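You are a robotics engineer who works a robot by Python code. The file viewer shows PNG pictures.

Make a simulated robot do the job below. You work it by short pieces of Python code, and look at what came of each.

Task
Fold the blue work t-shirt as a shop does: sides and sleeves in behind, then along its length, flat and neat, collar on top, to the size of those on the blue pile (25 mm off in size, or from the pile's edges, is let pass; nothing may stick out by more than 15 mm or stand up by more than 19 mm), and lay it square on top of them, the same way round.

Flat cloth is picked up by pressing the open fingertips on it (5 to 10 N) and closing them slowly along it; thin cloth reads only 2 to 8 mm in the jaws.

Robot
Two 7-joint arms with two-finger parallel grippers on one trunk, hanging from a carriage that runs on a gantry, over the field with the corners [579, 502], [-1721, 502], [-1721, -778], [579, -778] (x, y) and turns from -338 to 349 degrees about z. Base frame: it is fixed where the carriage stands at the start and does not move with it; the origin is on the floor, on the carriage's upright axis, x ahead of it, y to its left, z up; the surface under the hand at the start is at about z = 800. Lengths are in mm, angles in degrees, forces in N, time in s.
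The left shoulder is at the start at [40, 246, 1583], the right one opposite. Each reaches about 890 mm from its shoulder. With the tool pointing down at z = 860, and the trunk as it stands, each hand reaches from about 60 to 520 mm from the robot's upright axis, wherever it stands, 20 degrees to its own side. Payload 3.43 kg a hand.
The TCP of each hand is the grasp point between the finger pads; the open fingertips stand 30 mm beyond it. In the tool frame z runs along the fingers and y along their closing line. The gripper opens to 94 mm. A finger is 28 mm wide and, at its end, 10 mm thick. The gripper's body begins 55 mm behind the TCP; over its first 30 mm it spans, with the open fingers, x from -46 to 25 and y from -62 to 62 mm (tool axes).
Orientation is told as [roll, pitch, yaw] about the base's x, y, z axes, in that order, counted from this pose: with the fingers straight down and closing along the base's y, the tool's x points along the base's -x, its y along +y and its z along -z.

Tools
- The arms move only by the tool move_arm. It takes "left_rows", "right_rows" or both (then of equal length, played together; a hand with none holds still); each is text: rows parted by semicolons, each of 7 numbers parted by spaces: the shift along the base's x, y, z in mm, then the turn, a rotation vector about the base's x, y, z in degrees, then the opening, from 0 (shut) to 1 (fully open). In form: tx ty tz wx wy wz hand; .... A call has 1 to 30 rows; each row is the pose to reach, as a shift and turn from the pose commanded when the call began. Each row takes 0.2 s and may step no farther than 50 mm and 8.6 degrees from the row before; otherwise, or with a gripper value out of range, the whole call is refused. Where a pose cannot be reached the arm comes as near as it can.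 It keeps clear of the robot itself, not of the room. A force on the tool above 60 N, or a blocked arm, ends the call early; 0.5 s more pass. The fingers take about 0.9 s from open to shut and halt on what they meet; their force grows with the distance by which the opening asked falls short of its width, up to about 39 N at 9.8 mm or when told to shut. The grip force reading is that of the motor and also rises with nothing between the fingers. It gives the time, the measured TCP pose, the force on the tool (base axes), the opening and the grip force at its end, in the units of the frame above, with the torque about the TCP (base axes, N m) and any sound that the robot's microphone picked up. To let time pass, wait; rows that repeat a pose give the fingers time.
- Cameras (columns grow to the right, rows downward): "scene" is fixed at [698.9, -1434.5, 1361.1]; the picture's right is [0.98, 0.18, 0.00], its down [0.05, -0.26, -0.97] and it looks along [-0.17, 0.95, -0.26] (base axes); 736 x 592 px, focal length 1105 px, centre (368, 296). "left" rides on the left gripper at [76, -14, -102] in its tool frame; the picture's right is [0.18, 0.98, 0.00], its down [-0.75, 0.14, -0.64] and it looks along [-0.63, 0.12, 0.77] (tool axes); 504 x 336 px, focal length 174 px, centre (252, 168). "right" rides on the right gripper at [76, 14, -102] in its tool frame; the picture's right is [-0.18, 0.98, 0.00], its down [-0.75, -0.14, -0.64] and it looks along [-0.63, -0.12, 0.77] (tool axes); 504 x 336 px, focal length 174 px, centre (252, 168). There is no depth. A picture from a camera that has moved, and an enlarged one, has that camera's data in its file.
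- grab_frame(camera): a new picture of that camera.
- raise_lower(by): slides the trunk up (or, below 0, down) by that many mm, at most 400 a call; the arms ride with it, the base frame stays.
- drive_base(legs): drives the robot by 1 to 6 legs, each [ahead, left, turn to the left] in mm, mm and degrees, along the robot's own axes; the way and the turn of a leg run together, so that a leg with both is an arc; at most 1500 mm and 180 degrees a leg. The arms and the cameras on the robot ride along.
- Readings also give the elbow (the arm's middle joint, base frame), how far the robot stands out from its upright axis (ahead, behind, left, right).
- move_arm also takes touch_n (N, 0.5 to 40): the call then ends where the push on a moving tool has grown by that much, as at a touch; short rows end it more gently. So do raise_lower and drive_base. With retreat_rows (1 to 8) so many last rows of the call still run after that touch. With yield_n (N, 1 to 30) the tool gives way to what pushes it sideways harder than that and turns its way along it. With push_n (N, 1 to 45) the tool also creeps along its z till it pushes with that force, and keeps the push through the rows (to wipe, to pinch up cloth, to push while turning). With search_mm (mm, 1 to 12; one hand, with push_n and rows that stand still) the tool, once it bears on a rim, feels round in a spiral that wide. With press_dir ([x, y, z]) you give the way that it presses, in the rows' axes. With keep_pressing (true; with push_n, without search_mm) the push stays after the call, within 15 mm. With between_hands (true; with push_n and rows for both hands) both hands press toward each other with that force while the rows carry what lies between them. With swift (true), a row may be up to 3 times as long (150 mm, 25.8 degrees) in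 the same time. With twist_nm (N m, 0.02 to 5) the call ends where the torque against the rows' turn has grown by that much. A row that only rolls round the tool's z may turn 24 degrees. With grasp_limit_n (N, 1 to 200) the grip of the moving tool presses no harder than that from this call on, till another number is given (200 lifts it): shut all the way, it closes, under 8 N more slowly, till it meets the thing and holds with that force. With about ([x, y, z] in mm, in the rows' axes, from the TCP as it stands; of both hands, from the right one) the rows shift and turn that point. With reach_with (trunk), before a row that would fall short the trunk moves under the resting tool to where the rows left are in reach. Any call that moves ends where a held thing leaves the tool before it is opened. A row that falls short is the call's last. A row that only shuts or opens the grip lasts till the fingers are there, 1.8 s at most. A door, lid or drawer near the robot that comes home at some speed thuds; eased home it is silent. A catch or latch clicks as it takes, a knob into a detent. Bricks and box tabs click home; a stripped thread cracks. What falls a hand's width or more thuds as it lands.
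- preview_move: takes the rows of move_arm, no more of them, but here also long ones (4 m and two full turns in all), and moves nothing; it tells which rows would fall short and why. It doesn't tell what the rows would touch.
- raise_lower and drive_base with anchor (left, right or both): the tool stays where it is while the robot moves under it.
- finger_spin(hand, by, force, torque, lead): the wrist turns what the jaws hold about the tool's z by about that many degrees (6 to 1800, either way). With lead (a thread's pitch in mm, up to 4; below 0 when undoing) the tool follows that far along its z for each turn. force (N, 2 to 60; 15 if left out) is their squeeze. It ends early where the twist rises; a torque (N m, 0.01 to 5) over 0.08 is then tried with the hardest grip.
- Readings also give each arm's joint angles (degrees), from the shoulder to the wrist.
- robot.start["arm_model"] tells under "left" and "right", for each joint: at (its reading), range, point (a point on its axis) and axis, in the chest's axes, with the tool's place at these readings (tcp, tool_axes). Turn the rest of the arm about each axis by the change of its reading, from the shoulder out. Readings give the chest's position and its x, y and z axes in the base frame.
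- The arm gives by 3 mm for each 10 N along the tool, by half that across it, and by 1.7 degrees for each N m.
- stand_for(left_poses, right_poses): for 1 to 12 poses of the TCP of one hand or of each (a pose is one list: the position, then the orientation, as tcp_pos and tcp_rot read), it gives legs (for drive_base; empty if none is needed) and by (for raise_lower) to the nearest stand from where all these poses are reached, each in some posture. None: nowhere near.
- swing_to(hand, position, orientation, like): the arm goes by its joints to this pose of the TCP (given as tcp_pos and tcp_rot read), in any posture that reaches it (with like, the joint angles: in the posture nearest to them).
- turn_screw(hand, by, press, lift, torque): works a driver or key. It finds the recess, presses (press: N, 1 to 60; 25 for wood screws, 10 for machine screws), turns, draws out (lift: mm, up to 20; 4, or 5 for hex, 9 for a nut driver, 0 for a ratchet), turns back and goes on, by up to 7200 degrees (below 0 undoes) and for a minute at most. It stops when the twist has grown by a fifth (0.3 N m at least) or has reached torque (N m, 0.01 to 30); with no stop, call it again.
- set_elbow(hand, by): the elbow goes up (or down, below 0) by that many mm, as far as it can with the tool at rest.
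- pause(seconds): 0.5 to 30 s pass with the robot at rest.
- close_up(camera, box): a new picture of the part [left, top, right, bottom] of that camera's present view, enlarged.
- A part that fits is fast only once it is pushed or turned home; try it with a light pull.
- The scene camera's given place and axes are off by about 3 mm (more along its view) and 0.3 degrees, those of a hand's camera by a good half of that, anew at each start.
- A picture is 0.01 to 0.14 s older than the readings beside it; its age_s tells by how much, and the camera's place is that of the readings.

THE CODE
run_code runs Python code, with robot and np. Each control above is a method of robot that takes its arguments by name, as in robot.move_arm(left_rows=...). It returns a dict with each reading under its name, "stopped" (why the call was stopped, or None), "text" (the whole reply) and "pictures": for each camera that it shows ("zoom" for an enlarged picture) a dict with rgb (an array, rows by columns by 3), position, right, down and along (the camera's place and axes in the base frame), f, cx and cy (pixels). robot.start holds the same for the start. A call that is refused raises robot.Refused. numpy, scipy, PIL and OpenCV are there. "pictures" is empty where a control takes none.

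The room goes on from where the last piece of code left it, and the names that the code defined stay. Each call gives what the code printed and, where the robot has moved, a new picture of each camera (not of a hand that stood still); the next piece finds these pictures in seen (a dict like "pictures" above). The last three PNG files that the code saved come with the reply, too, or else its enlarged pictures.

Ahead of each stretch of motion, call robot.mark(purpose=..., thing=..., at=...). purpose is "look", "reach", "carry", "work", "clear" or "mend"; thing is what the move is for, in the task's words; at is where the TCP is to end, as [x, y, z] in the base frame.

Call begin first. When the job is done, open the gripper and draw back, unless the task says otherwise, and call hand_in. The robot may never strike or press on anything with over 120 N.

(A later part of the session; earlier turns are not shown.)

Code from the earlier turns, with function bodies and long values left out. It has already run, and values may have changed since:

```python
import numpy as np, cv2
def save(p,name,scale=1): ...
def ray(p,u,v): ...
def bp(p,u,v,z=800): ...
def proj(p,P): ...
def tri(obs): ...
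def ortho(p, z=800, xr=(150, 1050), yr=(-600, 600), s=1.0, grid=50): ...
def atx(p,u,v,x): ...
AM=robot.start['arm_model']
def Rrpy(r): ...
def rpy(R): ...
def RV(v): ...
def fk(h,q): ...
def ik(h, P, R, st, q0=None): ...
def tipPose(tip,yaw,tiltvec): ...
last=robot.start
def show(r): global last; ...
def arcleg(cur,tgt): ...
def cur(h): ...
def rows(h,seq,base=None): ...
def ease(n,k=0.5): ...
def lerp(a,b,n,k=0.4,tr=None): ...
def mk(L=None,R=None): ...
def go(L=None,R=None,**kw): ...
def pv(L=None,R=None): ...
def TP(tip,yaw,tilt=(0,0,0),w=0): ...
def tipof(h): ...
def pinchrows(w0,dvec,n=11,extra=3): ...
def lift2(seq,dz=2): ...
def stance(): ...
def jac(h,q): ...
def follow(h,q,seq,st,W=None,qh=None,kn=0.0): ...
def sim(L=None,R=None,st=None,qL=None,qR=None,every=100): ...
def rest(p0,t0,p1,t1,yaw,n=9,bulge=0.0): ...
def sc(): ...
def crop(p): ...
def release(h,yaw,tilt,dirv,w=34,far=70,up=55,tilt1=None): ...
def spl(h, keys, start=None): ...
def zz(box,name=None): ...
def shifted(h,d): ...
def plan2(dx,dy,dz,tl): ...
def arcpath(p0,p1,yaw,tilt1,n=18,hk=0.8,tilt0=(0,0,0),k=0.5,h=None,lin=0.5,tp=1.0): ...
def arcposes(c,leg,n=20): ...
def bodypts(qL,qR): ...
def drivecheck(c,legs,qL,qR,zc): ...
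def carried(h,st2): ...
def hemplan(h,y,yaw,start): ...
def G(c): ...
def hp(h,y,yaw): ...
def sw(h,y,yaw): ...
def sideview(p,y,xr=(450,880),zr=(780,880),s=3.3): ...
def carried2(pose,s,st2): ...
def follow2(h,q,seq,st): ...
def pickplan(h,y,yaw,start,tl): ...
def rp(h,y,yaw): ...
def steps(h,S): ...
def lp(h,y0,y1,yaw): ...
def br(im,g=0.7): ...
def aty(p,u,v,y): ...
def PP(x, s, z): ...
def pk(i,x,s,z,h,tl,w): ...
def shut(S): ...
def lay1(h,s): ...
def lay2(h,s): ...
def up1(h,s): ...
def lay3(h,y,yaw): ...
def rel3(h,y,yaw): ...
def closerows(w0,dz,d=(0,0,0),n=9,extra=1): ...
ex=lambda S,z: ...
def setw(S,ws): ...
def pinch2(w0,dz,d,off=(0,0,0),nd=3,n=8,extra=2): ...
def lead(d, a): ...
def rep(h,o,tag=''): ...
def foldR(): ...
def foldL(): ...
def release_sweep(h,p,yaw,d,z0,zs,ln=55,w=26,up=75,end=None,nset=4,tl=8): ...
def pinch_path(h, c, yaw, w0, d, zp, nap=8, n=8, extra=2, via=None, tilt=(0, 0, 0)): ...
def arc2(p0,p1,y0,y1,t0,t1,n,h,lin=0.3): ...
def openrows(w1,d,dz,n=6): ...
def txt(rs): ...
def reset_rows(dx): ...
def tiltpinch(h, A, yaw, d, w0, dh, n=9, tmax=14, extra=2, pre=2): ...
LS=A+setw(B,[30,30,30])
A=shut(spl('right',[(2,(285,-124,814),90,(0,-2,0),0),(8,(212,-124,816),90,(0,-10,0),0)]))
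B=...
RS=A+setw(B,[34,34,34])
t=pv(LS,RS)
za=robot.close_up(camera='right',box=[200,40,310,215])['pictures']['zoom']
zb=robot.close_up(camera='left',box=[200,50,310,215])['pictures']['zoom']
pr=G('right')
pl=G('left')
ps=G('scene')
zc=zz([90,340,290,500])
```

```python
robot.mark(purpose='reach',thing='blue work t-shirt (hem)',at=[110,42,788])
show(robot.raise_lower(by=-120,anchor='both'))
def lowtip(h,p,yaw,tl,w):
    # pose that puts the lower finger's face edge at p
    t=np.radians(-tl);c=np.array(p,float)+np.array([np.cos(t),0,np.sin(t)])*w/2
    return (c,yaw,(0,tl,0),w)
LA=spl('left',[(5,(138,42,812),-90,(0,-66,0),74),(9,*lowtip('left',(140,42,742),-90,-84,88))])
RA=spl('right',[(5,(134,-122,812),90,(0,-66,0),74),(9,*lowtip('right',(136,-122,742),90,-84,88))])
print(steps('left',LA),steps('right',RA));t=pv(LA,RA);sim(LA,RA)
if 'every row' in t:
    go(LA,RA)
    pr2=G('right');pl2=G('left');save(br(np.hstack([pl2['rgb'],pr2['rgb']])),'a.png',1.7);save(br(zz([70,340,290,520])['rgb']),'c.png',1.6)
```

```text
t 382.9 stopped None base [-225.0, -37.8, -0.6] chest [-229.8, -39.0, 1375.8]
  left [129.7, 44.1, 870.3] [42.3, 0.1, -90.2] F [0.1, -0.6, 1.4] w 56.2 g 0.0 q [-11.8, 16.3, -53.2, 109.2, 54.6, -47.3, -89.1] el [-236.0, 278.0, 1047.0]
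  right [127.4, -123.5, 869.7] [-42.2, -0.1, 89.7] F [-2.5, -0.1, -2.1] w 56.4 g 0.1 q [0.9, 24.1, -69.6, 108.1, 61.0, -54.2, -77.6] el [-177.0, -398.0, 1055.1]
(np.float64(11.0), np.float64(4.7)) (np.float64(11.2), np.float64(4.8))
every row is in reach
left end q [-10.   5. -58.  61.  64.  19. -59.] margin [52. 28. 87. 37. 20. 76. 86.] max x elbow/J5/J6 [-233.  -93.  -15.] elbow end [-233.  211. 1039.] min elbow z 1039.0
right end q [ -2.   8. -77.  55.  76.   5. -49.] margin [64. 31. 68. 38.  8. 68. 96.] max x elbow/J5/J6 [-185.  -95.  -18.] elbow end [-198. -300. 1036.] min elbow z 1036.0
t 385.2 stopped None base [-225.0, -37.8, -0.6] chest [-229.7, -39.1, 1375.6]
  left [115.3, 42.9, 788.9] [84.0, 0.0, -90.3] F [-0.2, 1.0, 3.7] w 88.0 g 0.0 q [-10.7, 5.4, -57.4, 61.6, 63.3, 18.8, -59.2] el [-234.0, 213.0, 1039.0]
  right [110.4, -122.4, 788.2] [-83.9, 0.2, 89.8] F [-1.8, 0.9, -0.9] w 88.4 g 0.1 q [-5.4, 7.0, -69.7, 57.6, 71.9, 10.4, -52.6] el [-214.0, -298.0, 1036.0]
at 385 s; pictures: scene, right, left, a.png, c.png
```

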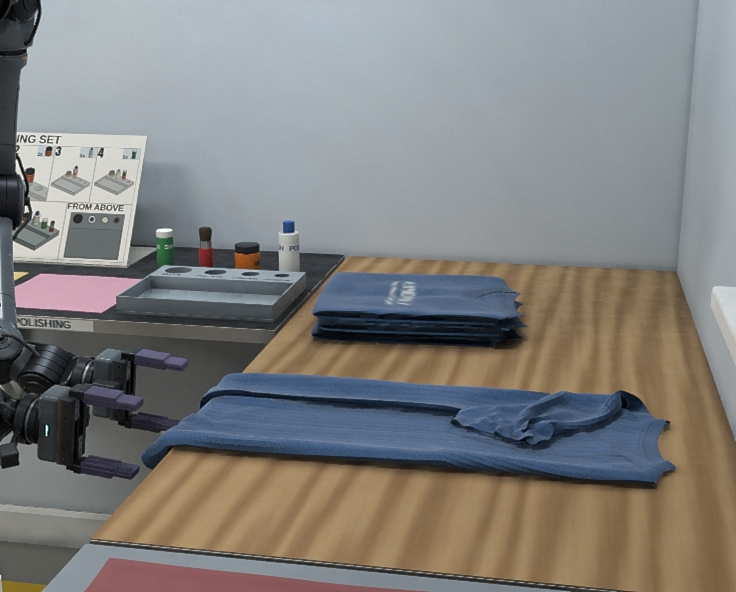

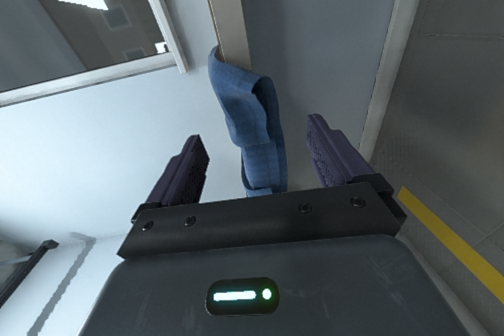

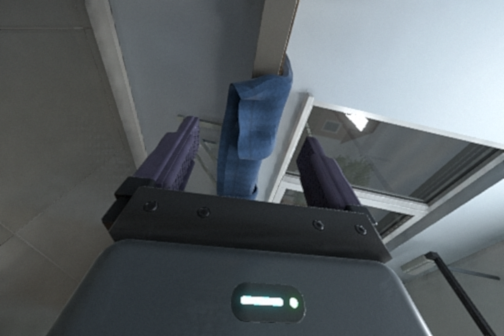

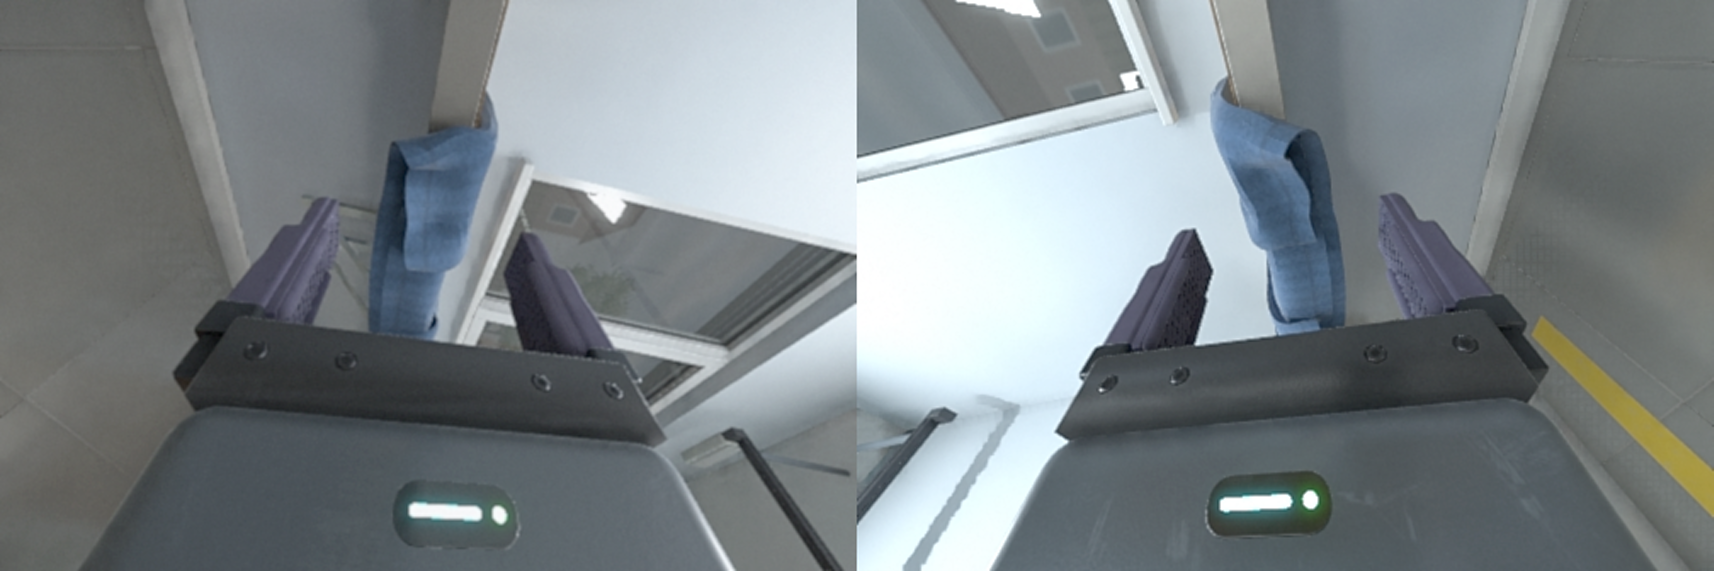

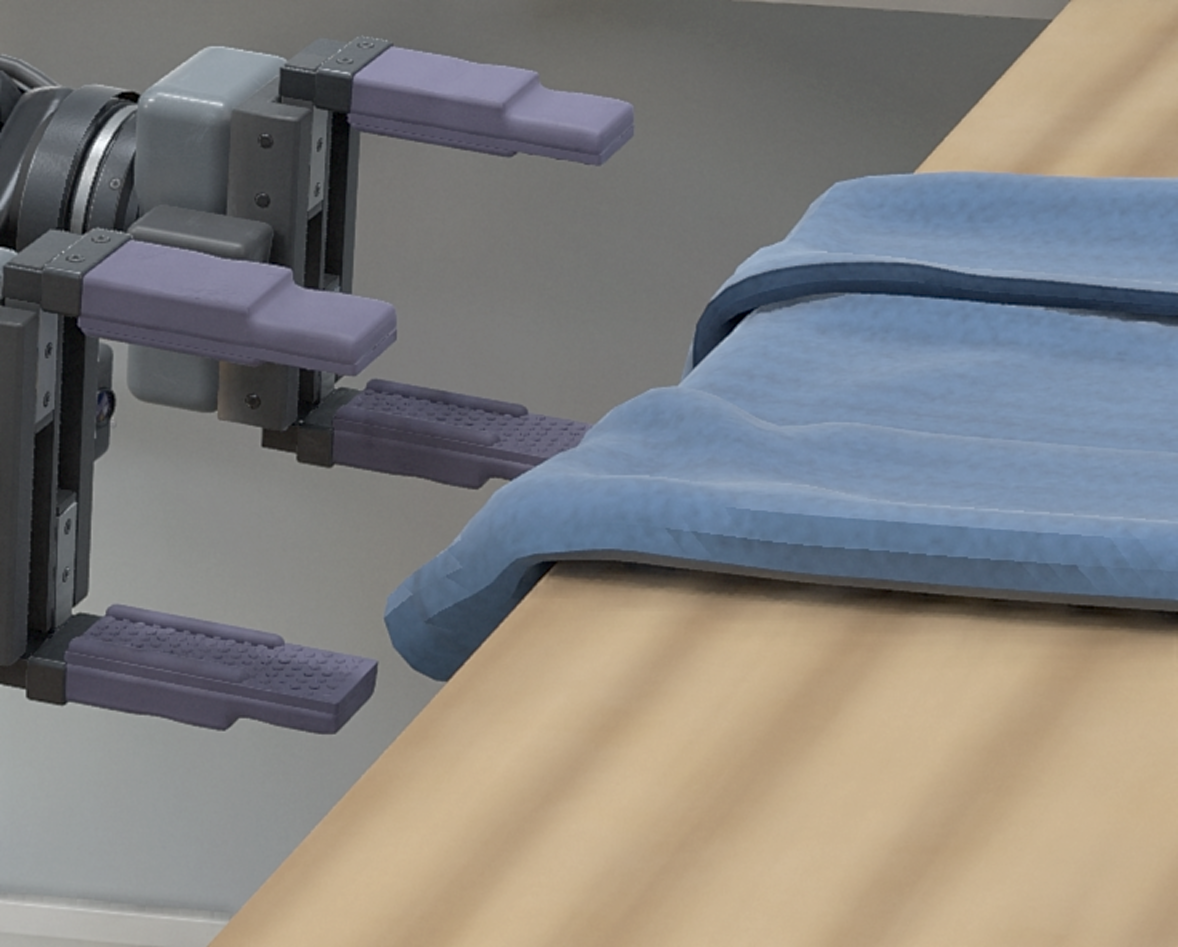

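```python
za2=robot.close_up(camera='right',box=[200,40,310,200])['pictures']['zoom'];zb2=robot.close_up(camera='left',box=[195,50,305,205])['pictures']['zoom']
save(br(np.hstack([zb2['rgb'],za2['rgb']]),0.6),'a.png',1.8)
def edgept(p1,e1,p2,e2,y):
    # intersect two silhouette polylines (pixels) in the plane y
    out=[]
    for p,e in ((p1,e1),(p2,e2)):
        D=np.array([ray(p,u,v)[1] for u,v in e]);o=ray(p,*e[0])[0];out.append((o,D))
    best=None
    def dense(D): return np.array([D[i]*(1-t)+D[i+1]*t for i in range(len(D)-1) for t in np.linspace(0,1,40)])
    (o1,D1),(o2,D2)=out;D1=dense(D1);D2=dense(D2)
    A=o1+D1*((y-o1[1])/D1[:,1])[:,None];B=o2+D2*((y-o2[1])/D2[:,1])[:,None]
    d=np.linalg.norm(A[:,None]-B[None],axis=2);i,j=np.unravel_index(np.nanargmin(d),d.shape);return A[i].round(),d[i,j].round(1)
eR1=[(284,66),(279,80),(277,90),(277,110),(278,135),(279,160)];eR2=[(271,78),(276,90),(279,110),(283,135),(286,160),(287,185)]
eL1=[(226,78),(229,95),(227,115),(226,140),(221,175)];eL2=[(230,84),(227,100),(222,125),(219,150),(217,180)]
for y in (-145,-125,-105,-80): print(edgept(pr,eR1,pr2,eR2,y))
for y in (65,45,25,0): print(edgept(pl,eL1,pl2,eL2,y))
print([atx(pr2,u,v,178) for u,v in [(266,115),(268,140)]],[atx(pl2,u,v,180) for u,v in [(239,105),(238,150)]],atx(pr2,245,30,208.5),atx(pl2,257,40,208.5))
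```

```text
(array([ 181., -145.,  752.]), np.float64(0.2))
(array([ 190., -125.,  749.]), np.float64(0.1))
(array([ 193., -105.,  748.]), np.float64(0.7))
(array([197., -80., 746.]), np.float64(0.6))
(array([187.,  65., 754.]), np.float64(0.5))
(array([196.,  45., 750.]), np.float64(0.7))
(array([197.,  25., 749.]), np.float64(0.6))
(array([200.,   0., 746.]), np.float64(0.8))
[array([ 178., -124.,  765.]), array([178., -95., 767.])] [array([180.,  56., 767.]), array([180.,   4., 773.])] [ 208. -195.  770.] [208. 108. 772.]
at 385 s; pictures: a.png
```

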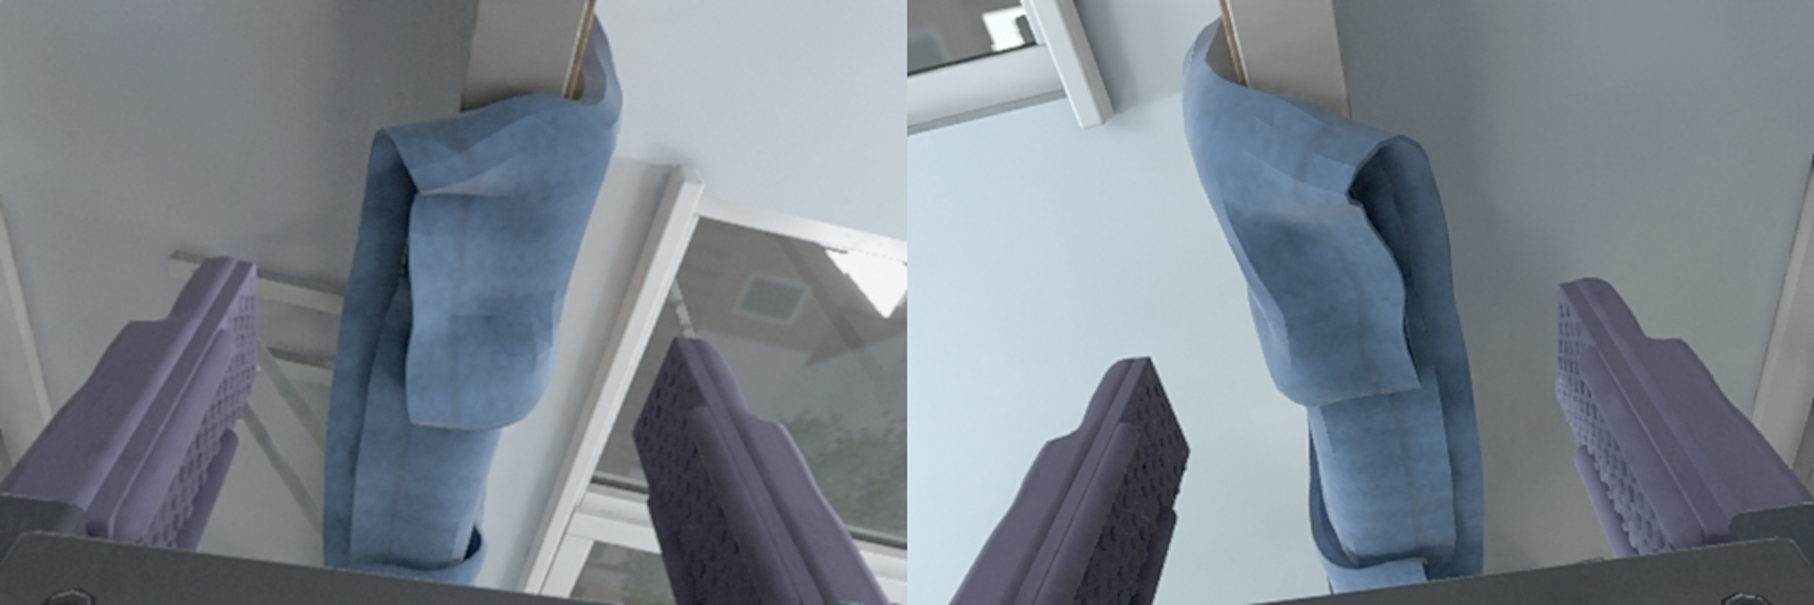

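```python
def scoop(h,y,yaw,dx):
    K=[(5,(220+dx,737)),(7,(221+dx,750)),(9,(206+dx,757)),(11,(192+dx*.6,770)),(13,(184+dx*.4,787)),(15,(185+dx*.3,801))]
    S=spl(h,[(i,*lowtip(h,(p[0],y,p[1]),yaw,-84,94)) for i,p in K]);S=setw(S,[94]*5)
    n=10;ws=[94*(1-i/n) for i in range(1,n+1)]
    for i,w in enumerate(ws):
        c,_,t,_=lowtip(h,(185+dx*.3,y,802),yaw,-84,max(w,5));S.append(TP(c,yaw,t,ws[min(i+1,n-1)]))
    return S+[S[-1]]*2
LA=scoop('left',42,-90,0);RA=scoop('right',-122,90,-4)
print(len(LA),steps('left',LA),steps('right',RA));t=pv(LA,RA);sim(LA,RA)
if 'every row' in t:
    robot.mark(purpose='reach',thing='blue work t-shirt (hem)',at=[155,42,808])
    go(LA,RA,grasp_limit_n=15)
    a=robot.close_up(camera='right',box=[170,40,350,200])['pictures']['zoom'];b=robot.close_up(camera='left',box=[160,40,340,200])['pictures']['zoom']
    save(br(np.hstack([b['rgb'],a['rgb']])),'a.png',1.7);save(br(zz([70,340,290,520])['rgb']),'c.png',1.6)
```

```text
27 (np.float64(25.5), np.float64(0.1)) (np.float64(25.7), np.float64(0.1))
every row is in reach
left end q [ -7.   7. -57.  66.  61.  14. -62.] margin [ 58.  25.  88.  52.  22.  97. 104.] max x elbow/J5/J6 [-182.  -66.    7.] elbow end [-214.  221. 1037.] min elbow z 1035.0
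right end q [ -2.   9. -70.  62.  69.   6. -55.] margin [ 63.  27.  76.  48.  14. 105. 109.] max x elbow/J5/J6 [-165.  -73.    3.] elbow end [-191. -310. 1036.] min elbow z 1035.0
t 391.0 stopped None base [-225.0, -37.8, -0.6] chest [-229.8, -39.2, 1375.0]
  left [155.3, 41.3, 807.2] [84.3, -0.2, -89.8] F [-0.4, 0.2, 3.9] w 42.0 g 0.0 q [-7.9, 6.2, -56.2, 65.4, 60.4, 15.0, -62.2] el [-217.0, 218.0, 1036.0]
  right [154.7, -122.2, 807.7] [-83.8, -0.2, 89.9] F [-2.1, 2.5, -0.9] w 38.2 g 0.1 q [-4.0, 8.4, -64.5, 64.1, 65.2, 9.2, -58.0] el [-202.0, -307.0, 1036.0]
at 393 s; pictures: scene, right, left, a.png, c.png
```

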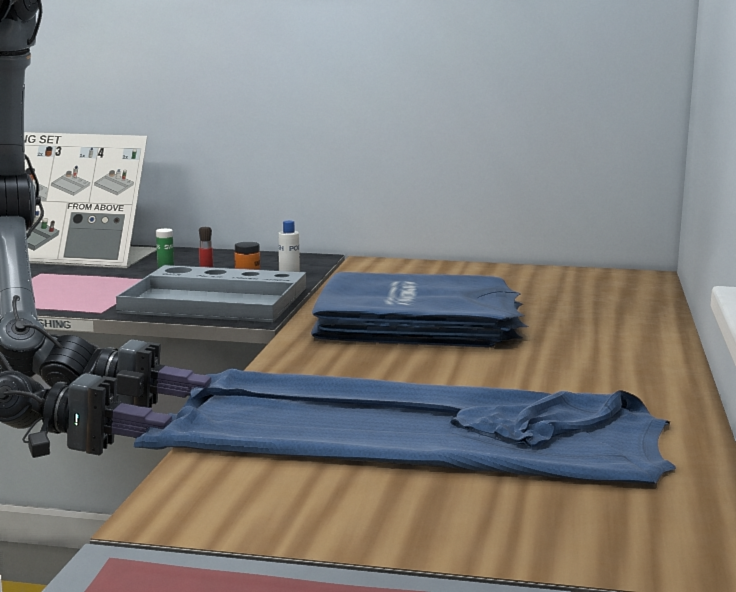

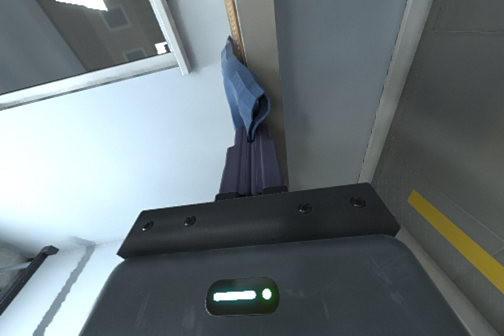

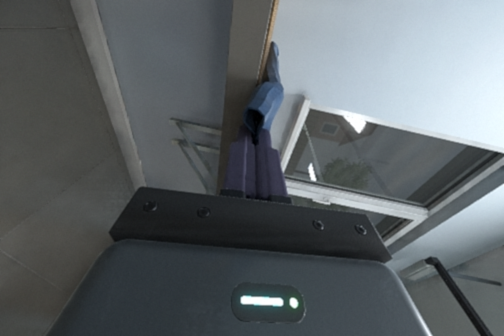

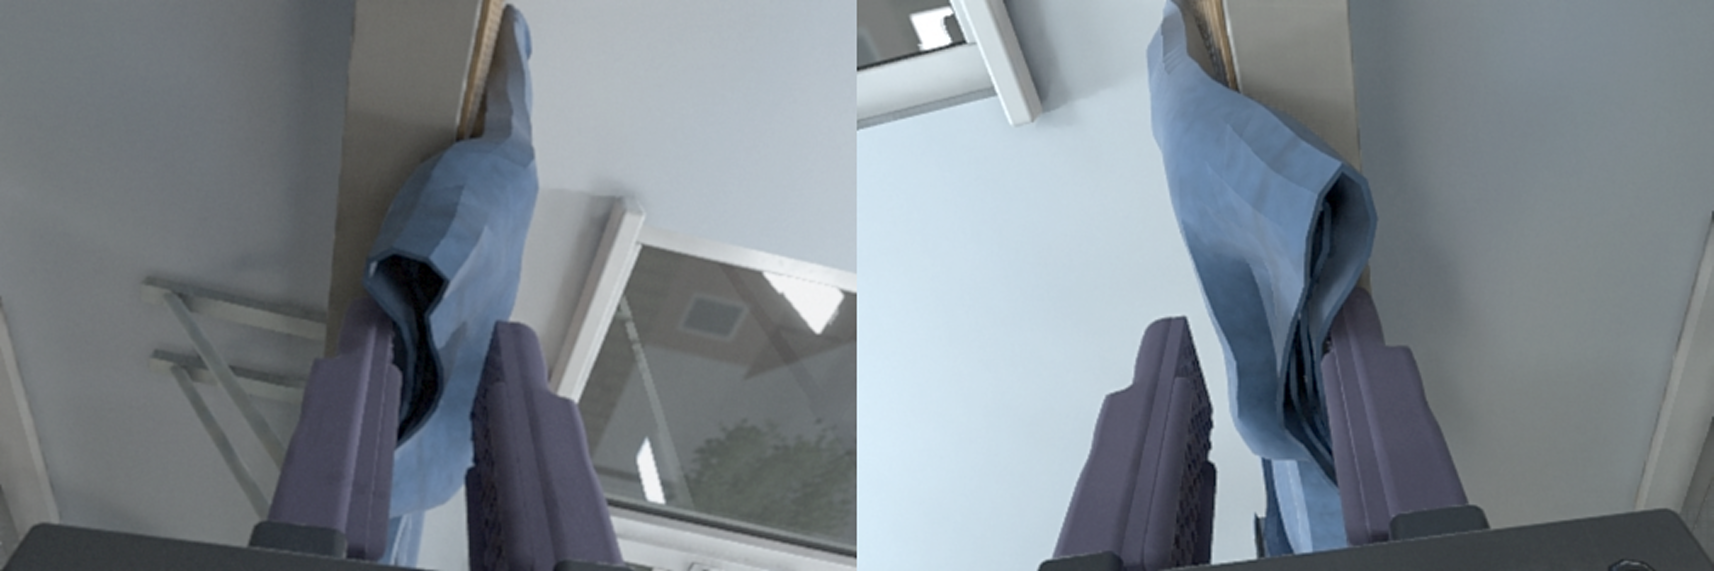

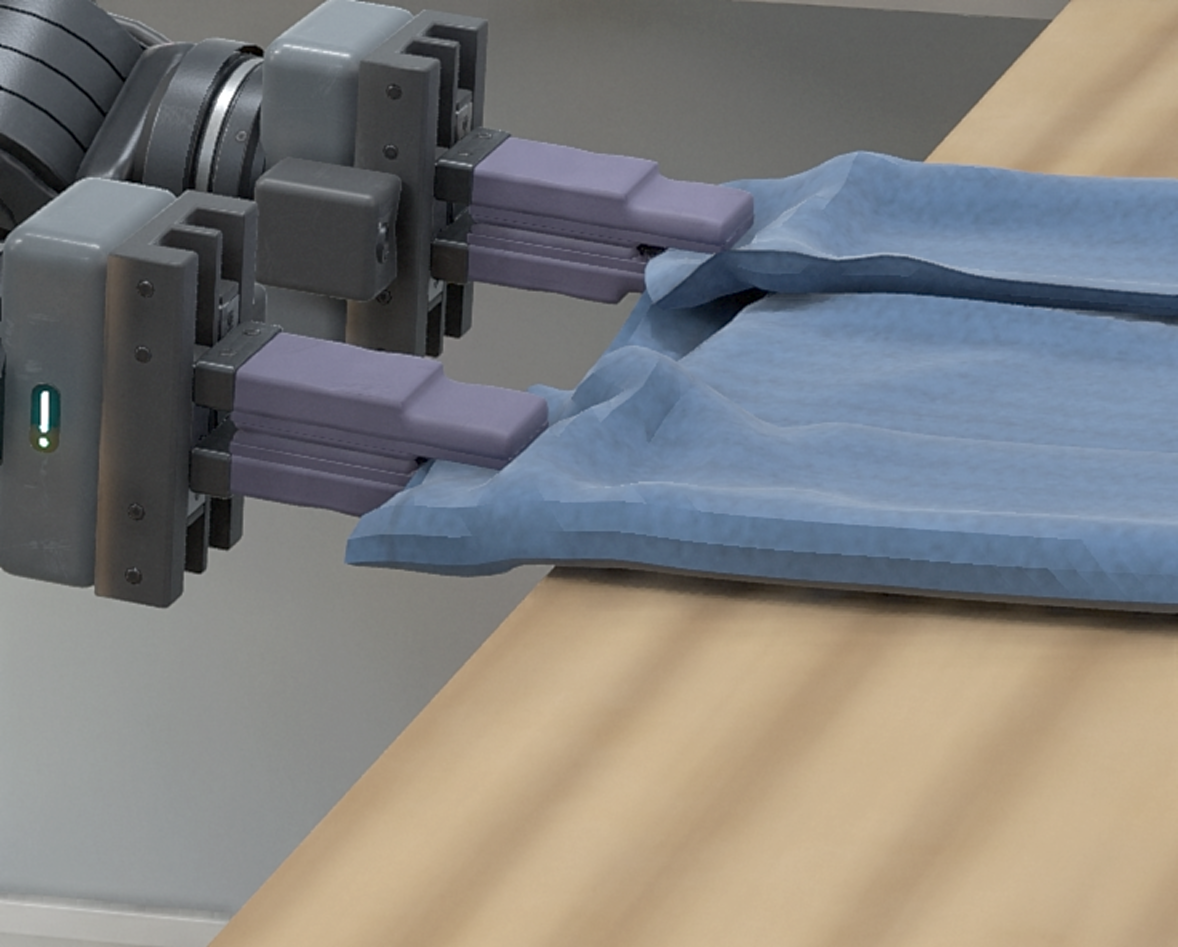

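```python
r=robot.pause(seconds=0.5); show(r)
p=G('scene'); save(p,'s.png',1.5)
pl=G('left');pr=G('right')
save(np.hstack([pl['rgb'],pr['rgb']]),'h.png',1.5)
z=zz([240,340,736,592]); save(z,'z.png',1.5)
```

```text
t 393.8 stopped None base [-225.0, -37.8, -0.6] chest [-229.8, -39.1, 1375.0]
  left [154.9, 41.5, 806.9] [84.3, -0.1, -89.8] F [-0.7, 0.6, 4.1] w 4.4 g 16.9 q [-7.9, 6.2, -56.2, 65.3, 60.5, 15.1, -62.2] el [-217.0, 218.0, 1036.0]
  right [154.3, -121.8, 807.5] [-83.9, -0.3, 89.9] F [-0.7, 0.2, -1.2] w 4.6 g 17.3 q [-4.0, 8.4, -64.5, 64.0, 65.2, 9.3, -58.0] el [-203.0, -307.0, 1036.0]
at 394 s; pictures: scene, s.png, h.png, z.png
```

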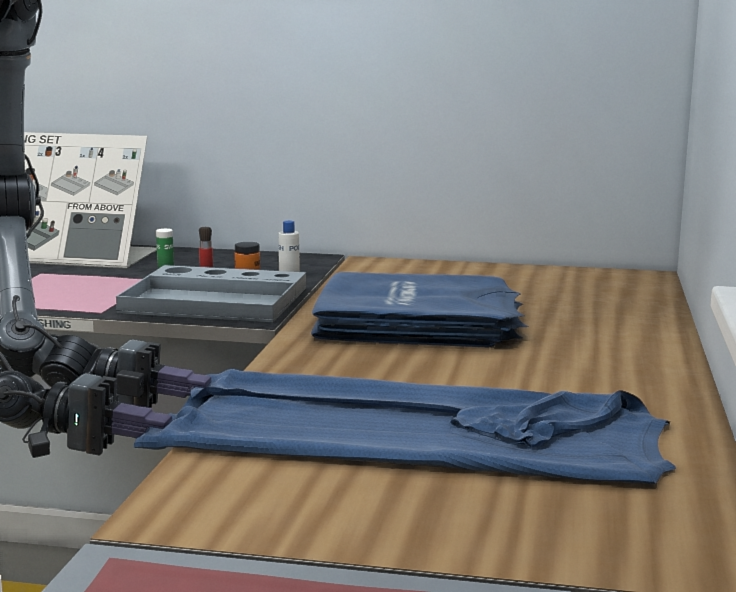

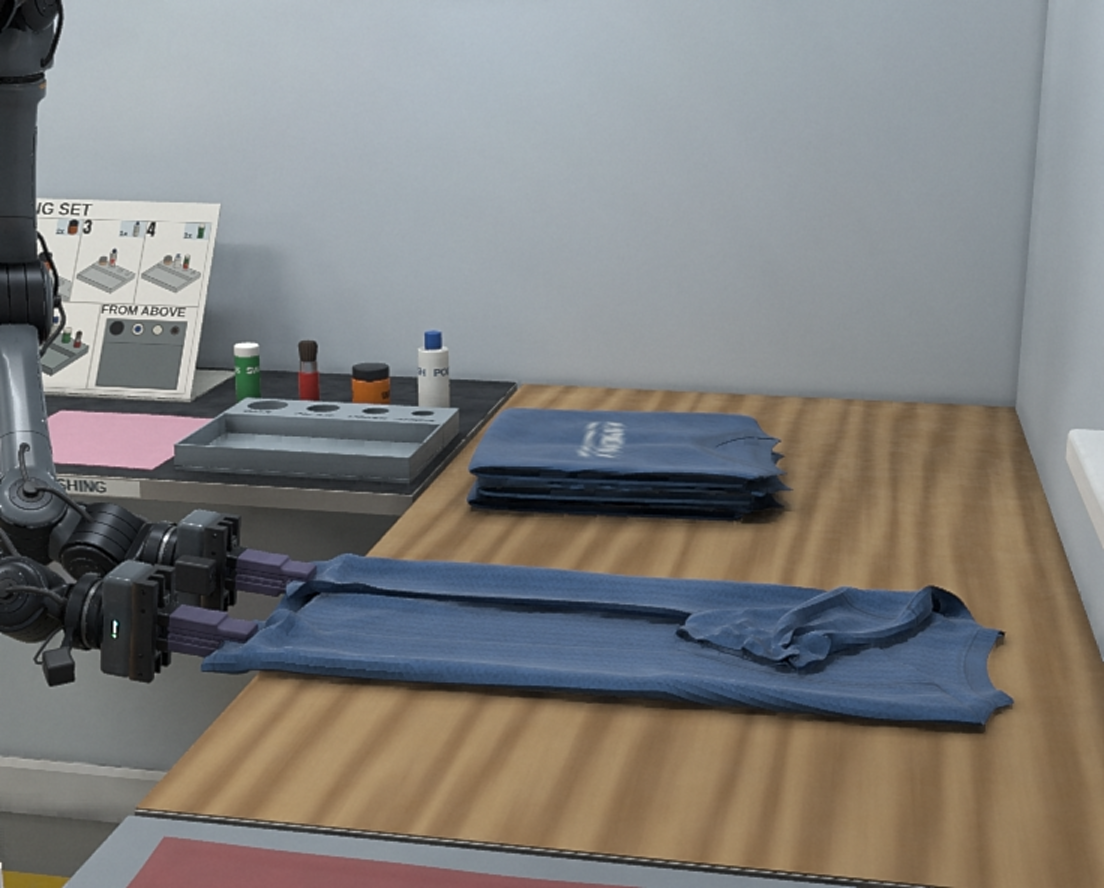

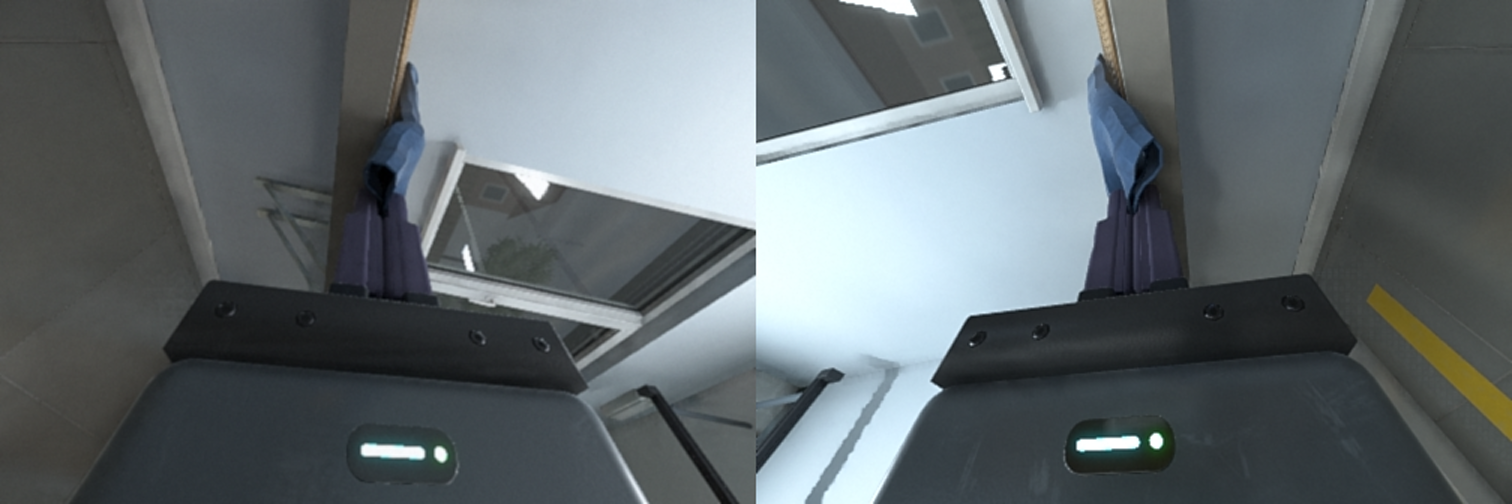

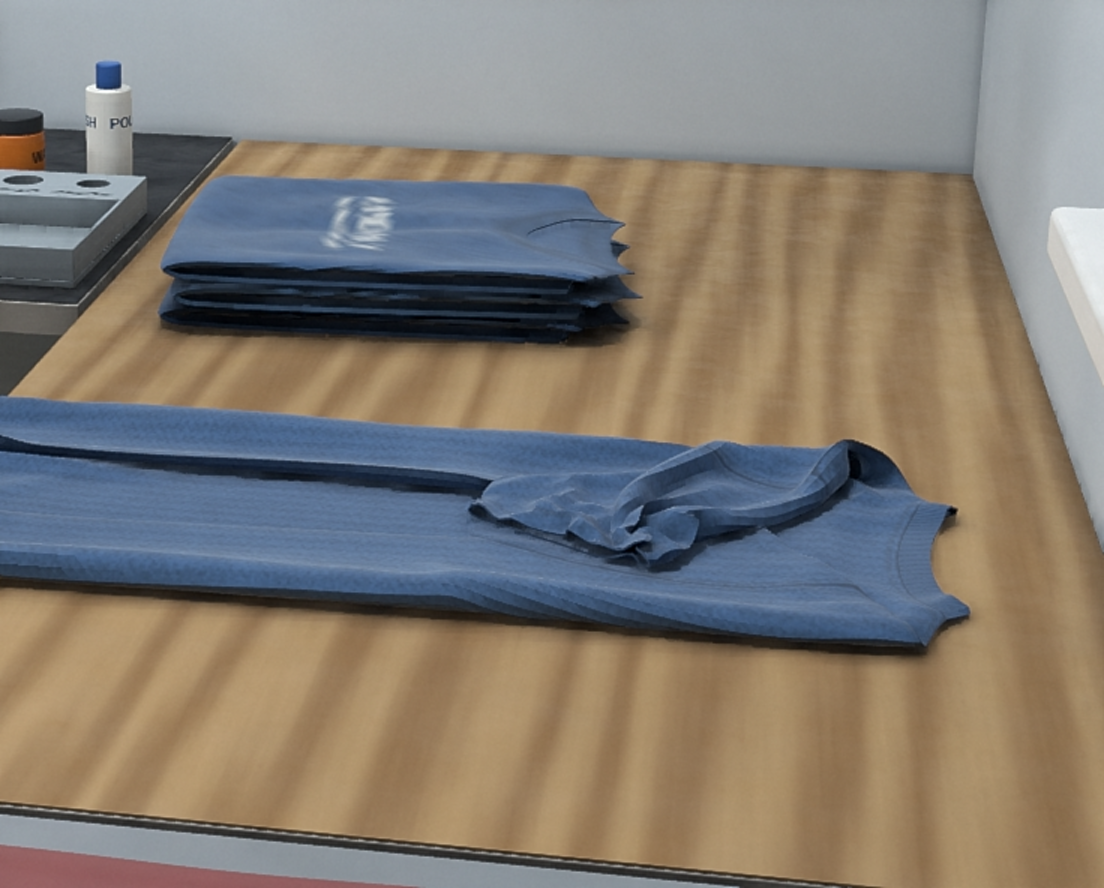

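```python
z=zz([600,380,700,500]); save(z,'z.png',1)
p=G('scene')
for uv in [(669,421),(675,468),(656,485),(641,403),(622,391)]:
    print(uv,bp(p,*uv,z=804).round())
save(ortho(p,805,(100,900),(-250,200),1.5),'o.png')
st=stance();st1=[st[0],st[1],st[2],st[3]+120]
tl,tr_=tipof('left'),tipof('right');print(tl,tr_)
Q={}
for h,t,yaw in (('left',tl,-90),('right',tr_,90)):
    s0=carried(h,st1)
    for tilt in (-10,-20,-30):
        S=shut(spl(h,[(14,(55,t[1]-3,980),yaw,(0,tilt,0),0)],start=s0))
        o=follow2(h,last[h+'_joint angles'],S,st1); q=rep(h,o,'lift %d'%tilt)
        for D in (350,390):
            st2=[st1[0]+D,st1[1],st1[2],st1[3]]
            s1=(S[-1][0]+[D,0,0],S[-1][1],0)
            S2=shut(spl(h,[(7,(510,t[1]-8,920),yaw,(0,5,0),0),(16,(546,t[1]-8,826),yaw,(0,25,0),0)],start=s1))
            o=follow2(h,q,S2,st2); rep(h,o,'   lay %d'%D)
```

```text
(669, 421) [848.  31. 804.]
(675, 468) [ 843. -130.  804.]
(656, 485) [ 817. -184.  804.]
(641, 403) [815.  95. 804.]
(622, 391) [790. 142. 804.]
[184.75150338  41.59900143 803.92041205] [ 184.13012202 -121.83537157  804.31212156]
   lift -10 left err 16.0 marg [40.  2. 89. 28.  2. 52. 14.] elbow max x -228 max y 280 min x -301 min z 1159 wrist max x 6 end q [ -26.  -21.  -29.  116.   82.  -57. -158.]
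      lay 350 left err 702.8 marg [ 2.  2. 75.  2.  2.  2.  2.] elbow max x 435 max y 418 min x 73 min z 1181 wrist max x 541 end q [-64. 145.  72. 123. -82.  -1.  87.]
      lay 390 left err 30.4 marg [43.  2. 92. 31.  2.  8. 14.] elbow max x 366 max y 225 min x 105 min z 1165 wrist max x 639 end q [  25.  -18.   -8.   34.   50.  -84. -120.]
   lift -20 left err 0.0 marg [41. 16. 89. 26.  4. 53. 32.] elbow max x -228 max y 282 min x -308 min z 1159 wrist max x -20 end q [ -25.   -7.  -41.  118.   80.  -58. -140.]
      lay 350 left err 21.2 marg [44.  2. 99. 14.  2. 14. 16.] elbow max x 381 max y 196 min x 64 min z 1166 wrist max x 639 end q [  37.  -18.   -1.   16.   32.  -77. -105.]
      lay 390 left err 26.7 marg [43.  2. 92. 29.  2.  7. 15.] elbow max x 366 max y 230 min x 97 min z 1165 wrist max x 639 end q [  25.  -18.   -8.   33.   50.  -84. -120.]
   lift -30 left err 0.0 marg [45. 32. 88. 25. 11. 61. 61.] elbow max x -227 max y 284 min x -290 min z 1158 wrist max x -41 end q [ -21.   11.  -55.  119.   73.  -54. -111.]
      lay 350 left err 562.6 marg [ 2.  2. 95.  2.  2.  2. 17.] elbow max x 431 max y 393 min x 84 min z 1158 wrist max x 490 end q [ -64.  145.   11.  142.   82. -113.  -57.]
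      lay 390 left err 55.6 marg [46.  2. 89. 28.  2.  5. 17.] elbow max x 366 max y 246 min x 116 min z 1160 wrist max x 639 end q [  25.  -18.   -8.   33.   50.  -84. -120.]
   lift -10 right err 0.1 marg [55. 35. 67. 28.  4. 17. 70.] elbow max x -113 max y -329 min x -241 min z 1158 wrist max x 17 end q [ 14.  26. -80. 116.  79. -98. -89.]
      lay 350 right err 0.0 marg [75.  6. 75. 16.  3. 13. 44.] elbow max x 375 max y -183 min x 225 min z 1164 wrist max x 639 end q [  36.  -17.   -2.   18.   33.  -78. -107.]
      lay 390 right err 0.0 marg [74.  6. 74. 31.  3. 12. 43.] elbow max x 360 max y -183 min x 259 min z 1162 wrist max x 639 end q [  24.  -17.  -10.   35.   49.  -85. -120.]
   lift -20 right err 0.0 marg [36.  8. 81. 25.  2. 48. 26.] elbow max x -211 max y -182 min x -332 min z 1158 wrist max x -20 end q [ -30.  -15.  -34.  119.   72.  -54. -146.]
      lay 350 right err 783.4 marg [2. 2. 2. 2. 2. 2. 2.] elbow max x 416 max y -151 min x 56 min z 1171 wrist max x 639 end q [ 41.  -9. -14.  11. -35. -74. -43.]
      lay 390 right err 630.3 marg [2. 2. 2. 2. 2. 2. 2.] elbow max x 465 max y -150 min x 87 min z 1173 wrist max x 639 end q [ 29.  -6. -12.  32. -54. -82. -26.]
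   lift -30 right err 0.0 marg [51. 34. 81. 25.  8. 57. 65.] elbow max x -211 max y -325 min x -263 min z 1158 wrist max x -42 end q [ -15.   17.  -62.  119.   76.  -58. -107.]
      lay 350 right err 0.0 marg [55.  6. 89. 18.  8. 16. 51.] elbow max x 370 max y -187 min x 108 min z 1156 wrist max x 639 end q [  35.  -16.   -4.   20.   31.  -80. -105.]
      lay 390 right err 0.0 marg [54.  6. 88. 27.  2. 13. 46.] elbow max x 358 max y -185 min x 143 min z 1158 wrist max x 639 end q [  24.  -17.  -10.   36.   48.  -86. -119.]
at 394 s; pictures: z.png, o.png
```

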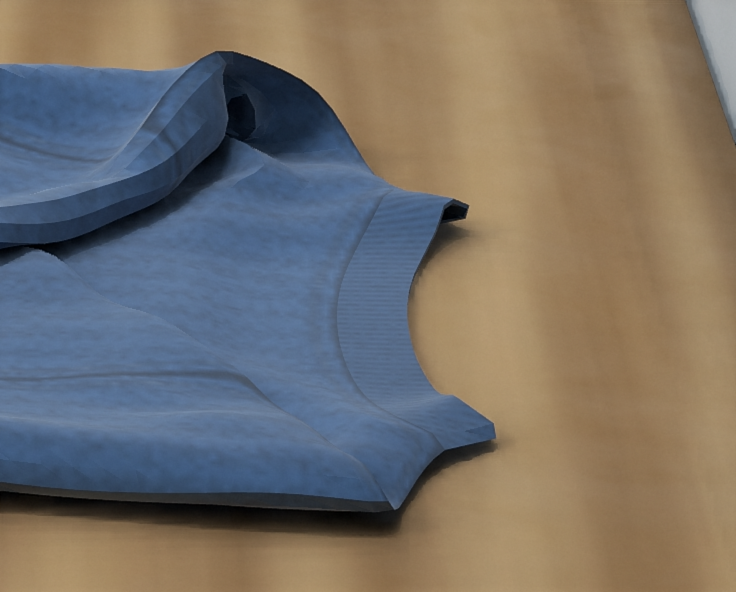

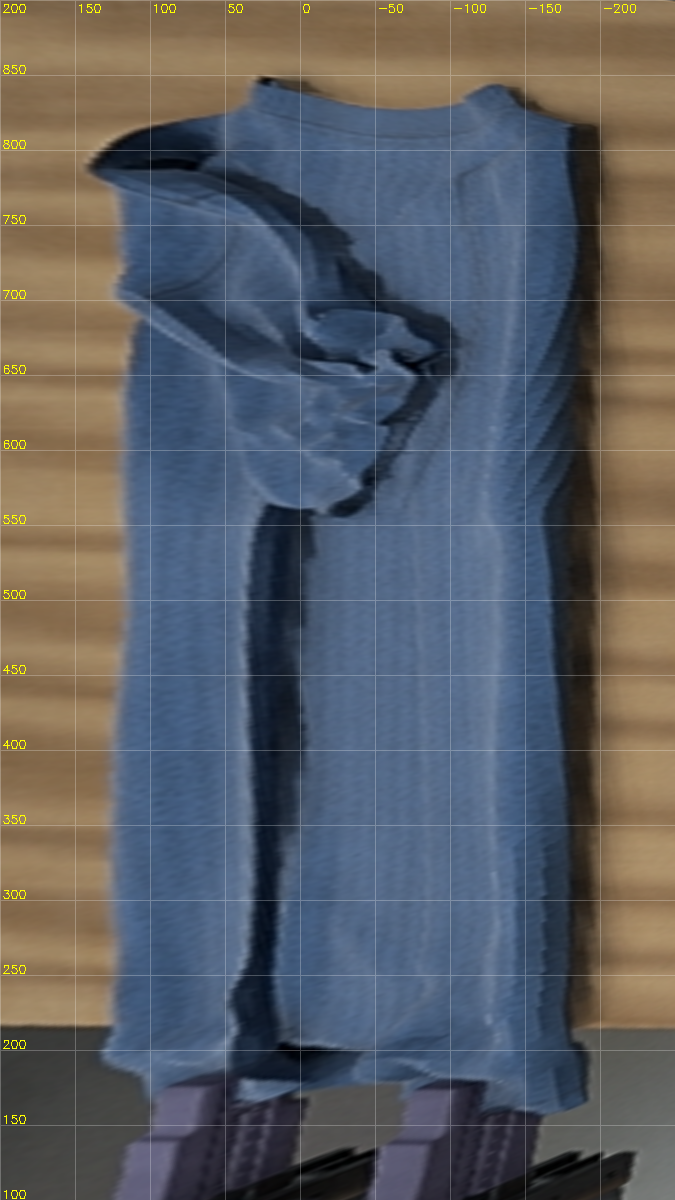

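```python
print(np.array(AM['left']['range']))
def foldpath(up,D,t1,t2,xe=545):
    out={}
    for h,t,yaw in (('left',tl,-90),('right',tr_,90)):
        S=shut(spl(h,[(12,(55,t[1]-3,980-up),yaw,(0,t1,0),0)]))
        S2=shut(spl(h,[(7,(510-D,t[1]-8,920-up),yaw,(0,(t1+t2)/2+5,0),0),(14,(xe-D,t[1]-8,828-up),yaw,(0,t2,0),0)],start=S[-1]))
        out[h]=S+S2
    return out
for up in (60,90,120):
  for D in (380,):
    for t1,t2 in ((-30,20),(-20,20),(-20,35)):
        o=foldpath(up,D,t1,t2)
        print('---',up,D,t1,t2); t=robot.preview_move(**mk(o['left'],o['right']))['text']; print(t[:400])
```

```text
[[ -66.  170.]
 [ -23.  147.]
 [-147.  147.]
 [   2.  144.]
 [ -84.   84.]
 [-115.  115.]
 [-172.  172.]]
--- 60 380 -30 20
left hand would fall short: row 11, 12, 13, 14, 15, 16, 17, 18, 19, 20, 21, 22, 23, 24, 25, 26 (row 11: the arm would meet the other arm; short by 7.0 mm and 2.0 degrees; another posture of the arm reaches the last pose; with reach_with the robot looks for a place from which the rows are in reach)
right hand would fall short: row 13, 14, 15, 16, 17, 18, 19, 20, 21, 22, 23, 24, 25, 26 (row 13: the 
--- 60 380 -20 20
left hand would fall short: row 12, 13, 14, 15, 16, 17, 18, 19, 20, 21, 22, 23, 24, 25, 26 (row 12: joint 2, 5 at its end (1 is at the shoulder); short by 5.0 mm and 2.0 degrees; another posture of the arm reaches the last pose; with reach_with the robot looks for a place from which the rows are in reach)
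right hand would fall short: row 12, 13, 14, 15, 16, 17, 18, 19, 20, 21, 22, 23, 24, 25, 26 (
--- 60 380 -20 35
left hand would fall short: row 12, 13, 14, 15, 16, 17, 18, 19, 20, 21, 22, 23, 24, 25, 26 (row 12: joint 2, 5 at its end (1 is at the shoulder); short by 5.0 mm and 2.0 degrees; another posture of the arm reaches the last pose; with reach_with the robot looks for a place from which the rows are in reach)
right hand would fall short: row 12, 13, 14, 15, 16, 17, 18, 19, 20, 21, 22, 23, 24, 25, 26 (
--- 90 380 -30 20
left hand would fall short: row 13, 16, 17, 18, 19, 20, 21, 22, 23, 24, 25, 26 (row 13: the arm would meet the other arm; short by 9.0 mm and 2.0 degrees; another posture of the arm reaches the last pose; with reach_with the robot looks for a place from which the rows are in reach)
right hand would fall short: row 12, 13, 16, 17, 18, 19, 20, 21, 22, 23, 24, 25, 26 (row 12: the arm would meet the o
--- 90 380 -20 20
left hand would fall short: row 11, 12, 14, 15, 16, 17, 18, 19, 20, 21, 22, 23, 24, 25, 26 (row 11: the arm would meet the other arm; short by 12.0 mm and 5.0 degrees; another posture of the arm reaches the last pose; with reach_with the robot looks for a place from which the rows are in reach)
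right hand would fall short: row 11, 12, 14, 15, 16, 17, 18, 19, 20, 21, 22, 23, 24, 25, 26 (row 11: the
--- 90 380 -20 35
left hand would fall short: row 11, 12, 14, 15, 16, 17, 18, 19, 20, 21, 22, 23, 24, 25, 26 (row 11: the arm would meet the other arm; short by 12.0 mm and 5.0 degrees; another posture of the arm reaches the last pose; with reach_with the robot looks for a place from which the rows are in reach)
right hand would fall short: row 11, 12, 14, 15, 16, 17, 18, 19, 20, 21, 22, 23, 24, 25, 26 (row 11: the
--- 120 380 -30 20
left hand would fall short: row 24 (row 24: the arm would meet the robot's body; short by 8.0 mm and 1.0 degrees; another posture of the arm reaches the last pose; with reach_with the robot looks for a place from which the rows are in reach)
right hand would fall short: row 24 (row 24: the arm would meet the robot's body; short by 4.0 mm and 1.0 degrees; another posture of the arm reaches the last
--- 120 380 -20 20
left hand would fall short: row 13, 14, 15, 16, 17, 18, 19, 20, 21, 22, 23, 24, 25, 26 (row 13: the arm would meet the robot's body; short by 9.0 mm and 2.0 degrees; another posture of the arm reaches the last pose; with reach_with the robot looks for a place from which the rows are in reach)
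right hand would fall short: row 16 (row 16: the arm would meet the other arm; short by 6.0 mm and 1.0 deg
--- 120 380 -20 35
left hand would fall short: row 13, 14, 15, 16, 17, 18, 19, 20, 21, 22, 23, 24, 25, 26 (row 13: the arm would meet the robot's body; short by 12.0 mm and 3.0 degrees; the last pose is in reach with the trunk moved by -100.0 mm; with reach_with the robot looks for a place from which the rows are in reach)
right hand would fall short: row 16 (row 16: the arm would meet the other arm; short by 15.0 m
at 394 s; pictures: scene
```

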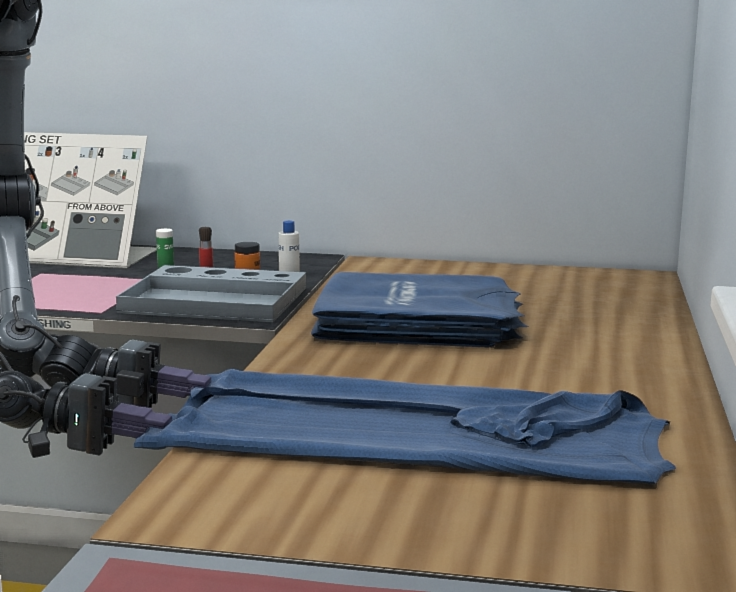

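```python
def foldpath(up,D,t1,t2,xe=545,dn=0):
    out={}
    for h,t,yaw in (('left',tl,-90),('right',tr_,90)):
        S=shut(spl(h,[(12,(55,t[1]-3,980-up),yaw,(0,t1,0),0)]))
        S2=shut(spl(h,[(7,(503-D,t[1]-8,920-up+dn),yaw,(0,(t1+t2)/2+5,0),0),(14,(xe-D,t[1]-8,828-up+dn),yaw,(0,t2,0),0)],start=S[-1]))
        out[h]=S+S2
    return out
for up in (120,150,175):
  for D in (385,410):
    for t1,t2 in ((-40,15),(-30,15),(-30,25),(-20,20)):
        o=foldpath(up,D,t1,t2)
        t=robot.preview_move(**mk(o['left'],o['right']))['text']
        print('---',up,D,t1,t2, ' | '.join(l[:130] for l in t.split('\n')))
```

```text
--- 120 385 -40 15 left hand would fall short: row 26 (row 26: the arm would meet the robot's body; short by 17.0 mm and 3.0 degrees; another posture
--- 120 385 -30 15 left hand would fall short: row 25 (row 25: the arm would meet the robot's body; short by 15.0 mm and 2.0 degrees; another posture | right hand would fall short: row 25 (row 25: the arm would meet the robot's body; short by 8.0 mm and 1.0 degrees; another posture
--- 120 385 -30 25 left hand would fall short: row 16, 17, 18, 19, 20, 21, 22, 23, 24, 25, 26 (row 16: the arm would meet the robot's body; short by  | right hand would fall short: row 18 (row 18: the arm would meet the other arm; short by 13.0 mm and 4.0 degrees; another posture o
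--- 120 385 -20 20 left hand would fall short: row 13, 14, 15, 16, 17, 18, 19, 20, 21, 22, 23, 24, 25, 26 (row 13: the arm would meet the robot's bod | right hand would fall short: row 16 (row 16: the arm would meet the other arm; short by 5.0 mm and 1.0 degrees; another posture of
--- 120 410 -40 15 left hand would fall short: row 26 (row 26: the arm would meet the robot's body; short by 9.0 mm and 2.0 degrees; another posture 
--- 120 410 -30 15 left hand would fall short: row 16, 17, 18, 19, 20, 21, 22, 23, 24, 25, 26 (row 16: the arm would meet the other arm; short by 8.0 | right hand would fall short: row 26 (row 26: the arm would meet the robot's body; short by 16.0 mm and 2.0 degrees; another postur
--- 120 410 -30 25 left hand would fall short: row 16, 17, 18, 19, 20, 21, 22, 23, 24, 25, 26 (row 16: the arm would meet the robot's body; short by  | right hand would fall short: row 18 (row 18: the arm would meet the other arm; short by 6.0 mm and 2.0 degrees; another posture of
--- 120 410 -20 20 left hand would fall short: row 13, 14, 15, 16, 17, 18, 19, 20, 21, 22, 23, 24, 25, 26 (row 13: the arm would meet the robot's bod | right hand would fall short: row 17 (row 17: the arm would meet the other arm; short by 10.0 mm and 3.0 degrees; another posture o
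--- 150 385 -40 15 every row is in reach
--- 150 385 -30 15 left hand would fall short: row 26 (row 26: the arm would meet the robot's body; short by 6.0 mm and 1.0 degrees; another posture 
--- 150 385 -30 25 left hand would fall short: row 24 (row 24: the arm would meet the robot's body; short by 8.0 mm and 2.0 degrees; another posture 
--- 150 385 -20 20 left hand would fall short: row 24 (row 24: the arm would meet the robot's body; short by 7.0 mm and 1.0 degrees; another posture  | right hand would fall short: row 26 (row 26: the arm would meet the robot's body; short by 16.0 mm and 2.0 degrees; another postur
--- 150 410 -40 15 every row is in reach
--- 150 410 -30 15 every row is in reach
--- 150 410 -30 25 left hand would fall short: row 25 (row 25: the arm would meet the robot's body; short by 7.0 mm and 1.0 degrees; another posture  | right hand would fall short: row 26 (row 26: the arm would meet the robot's body; short by 9.0 mm and 2.0 degrees; another posture
--- 150 410 -20 20 left hand would fall short: row 25 (row 25: the arm would meet the robot's body; short by 7.0 mm and 1.0 degrees; another posture  | right hand would fall short: row 26 (row 26: the arm would meet the robot's body; short by 8.0 mm and 1.0 degrees; another posture
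--- 175 385 -40 15 every row is in reach
--- 175 385 -30 15 every row is in reach
--- 175 385 -30 25 left hand would fall short: row 25 (row 25: the arm would meet the robot's body; short by 16.0 mm and 3.0 degrees; the last pose i
--- 175 385 -20 20 left hand would fall short: row 25 (row 25: the arm would meet the robot's body; short by 16.0 mm and 2.0 degrees; another posture
--- 175 410 -40 15 every row is in reach
--- 175 410 -30 15 every row is in reach
--- 175 410 -30 25 left hand would fall short: row 25 (row 25: the arm would meet the robot's body; short by 9.0 mm and 2.0 degrees; another posture 
--- 175 410 -20 20 left hand would fall short: row 26 (row 26: the arm would meet the robot's body; short by 16.0 mm and 2.0 degrees; another posture
at 394 s; pictures: scene
```

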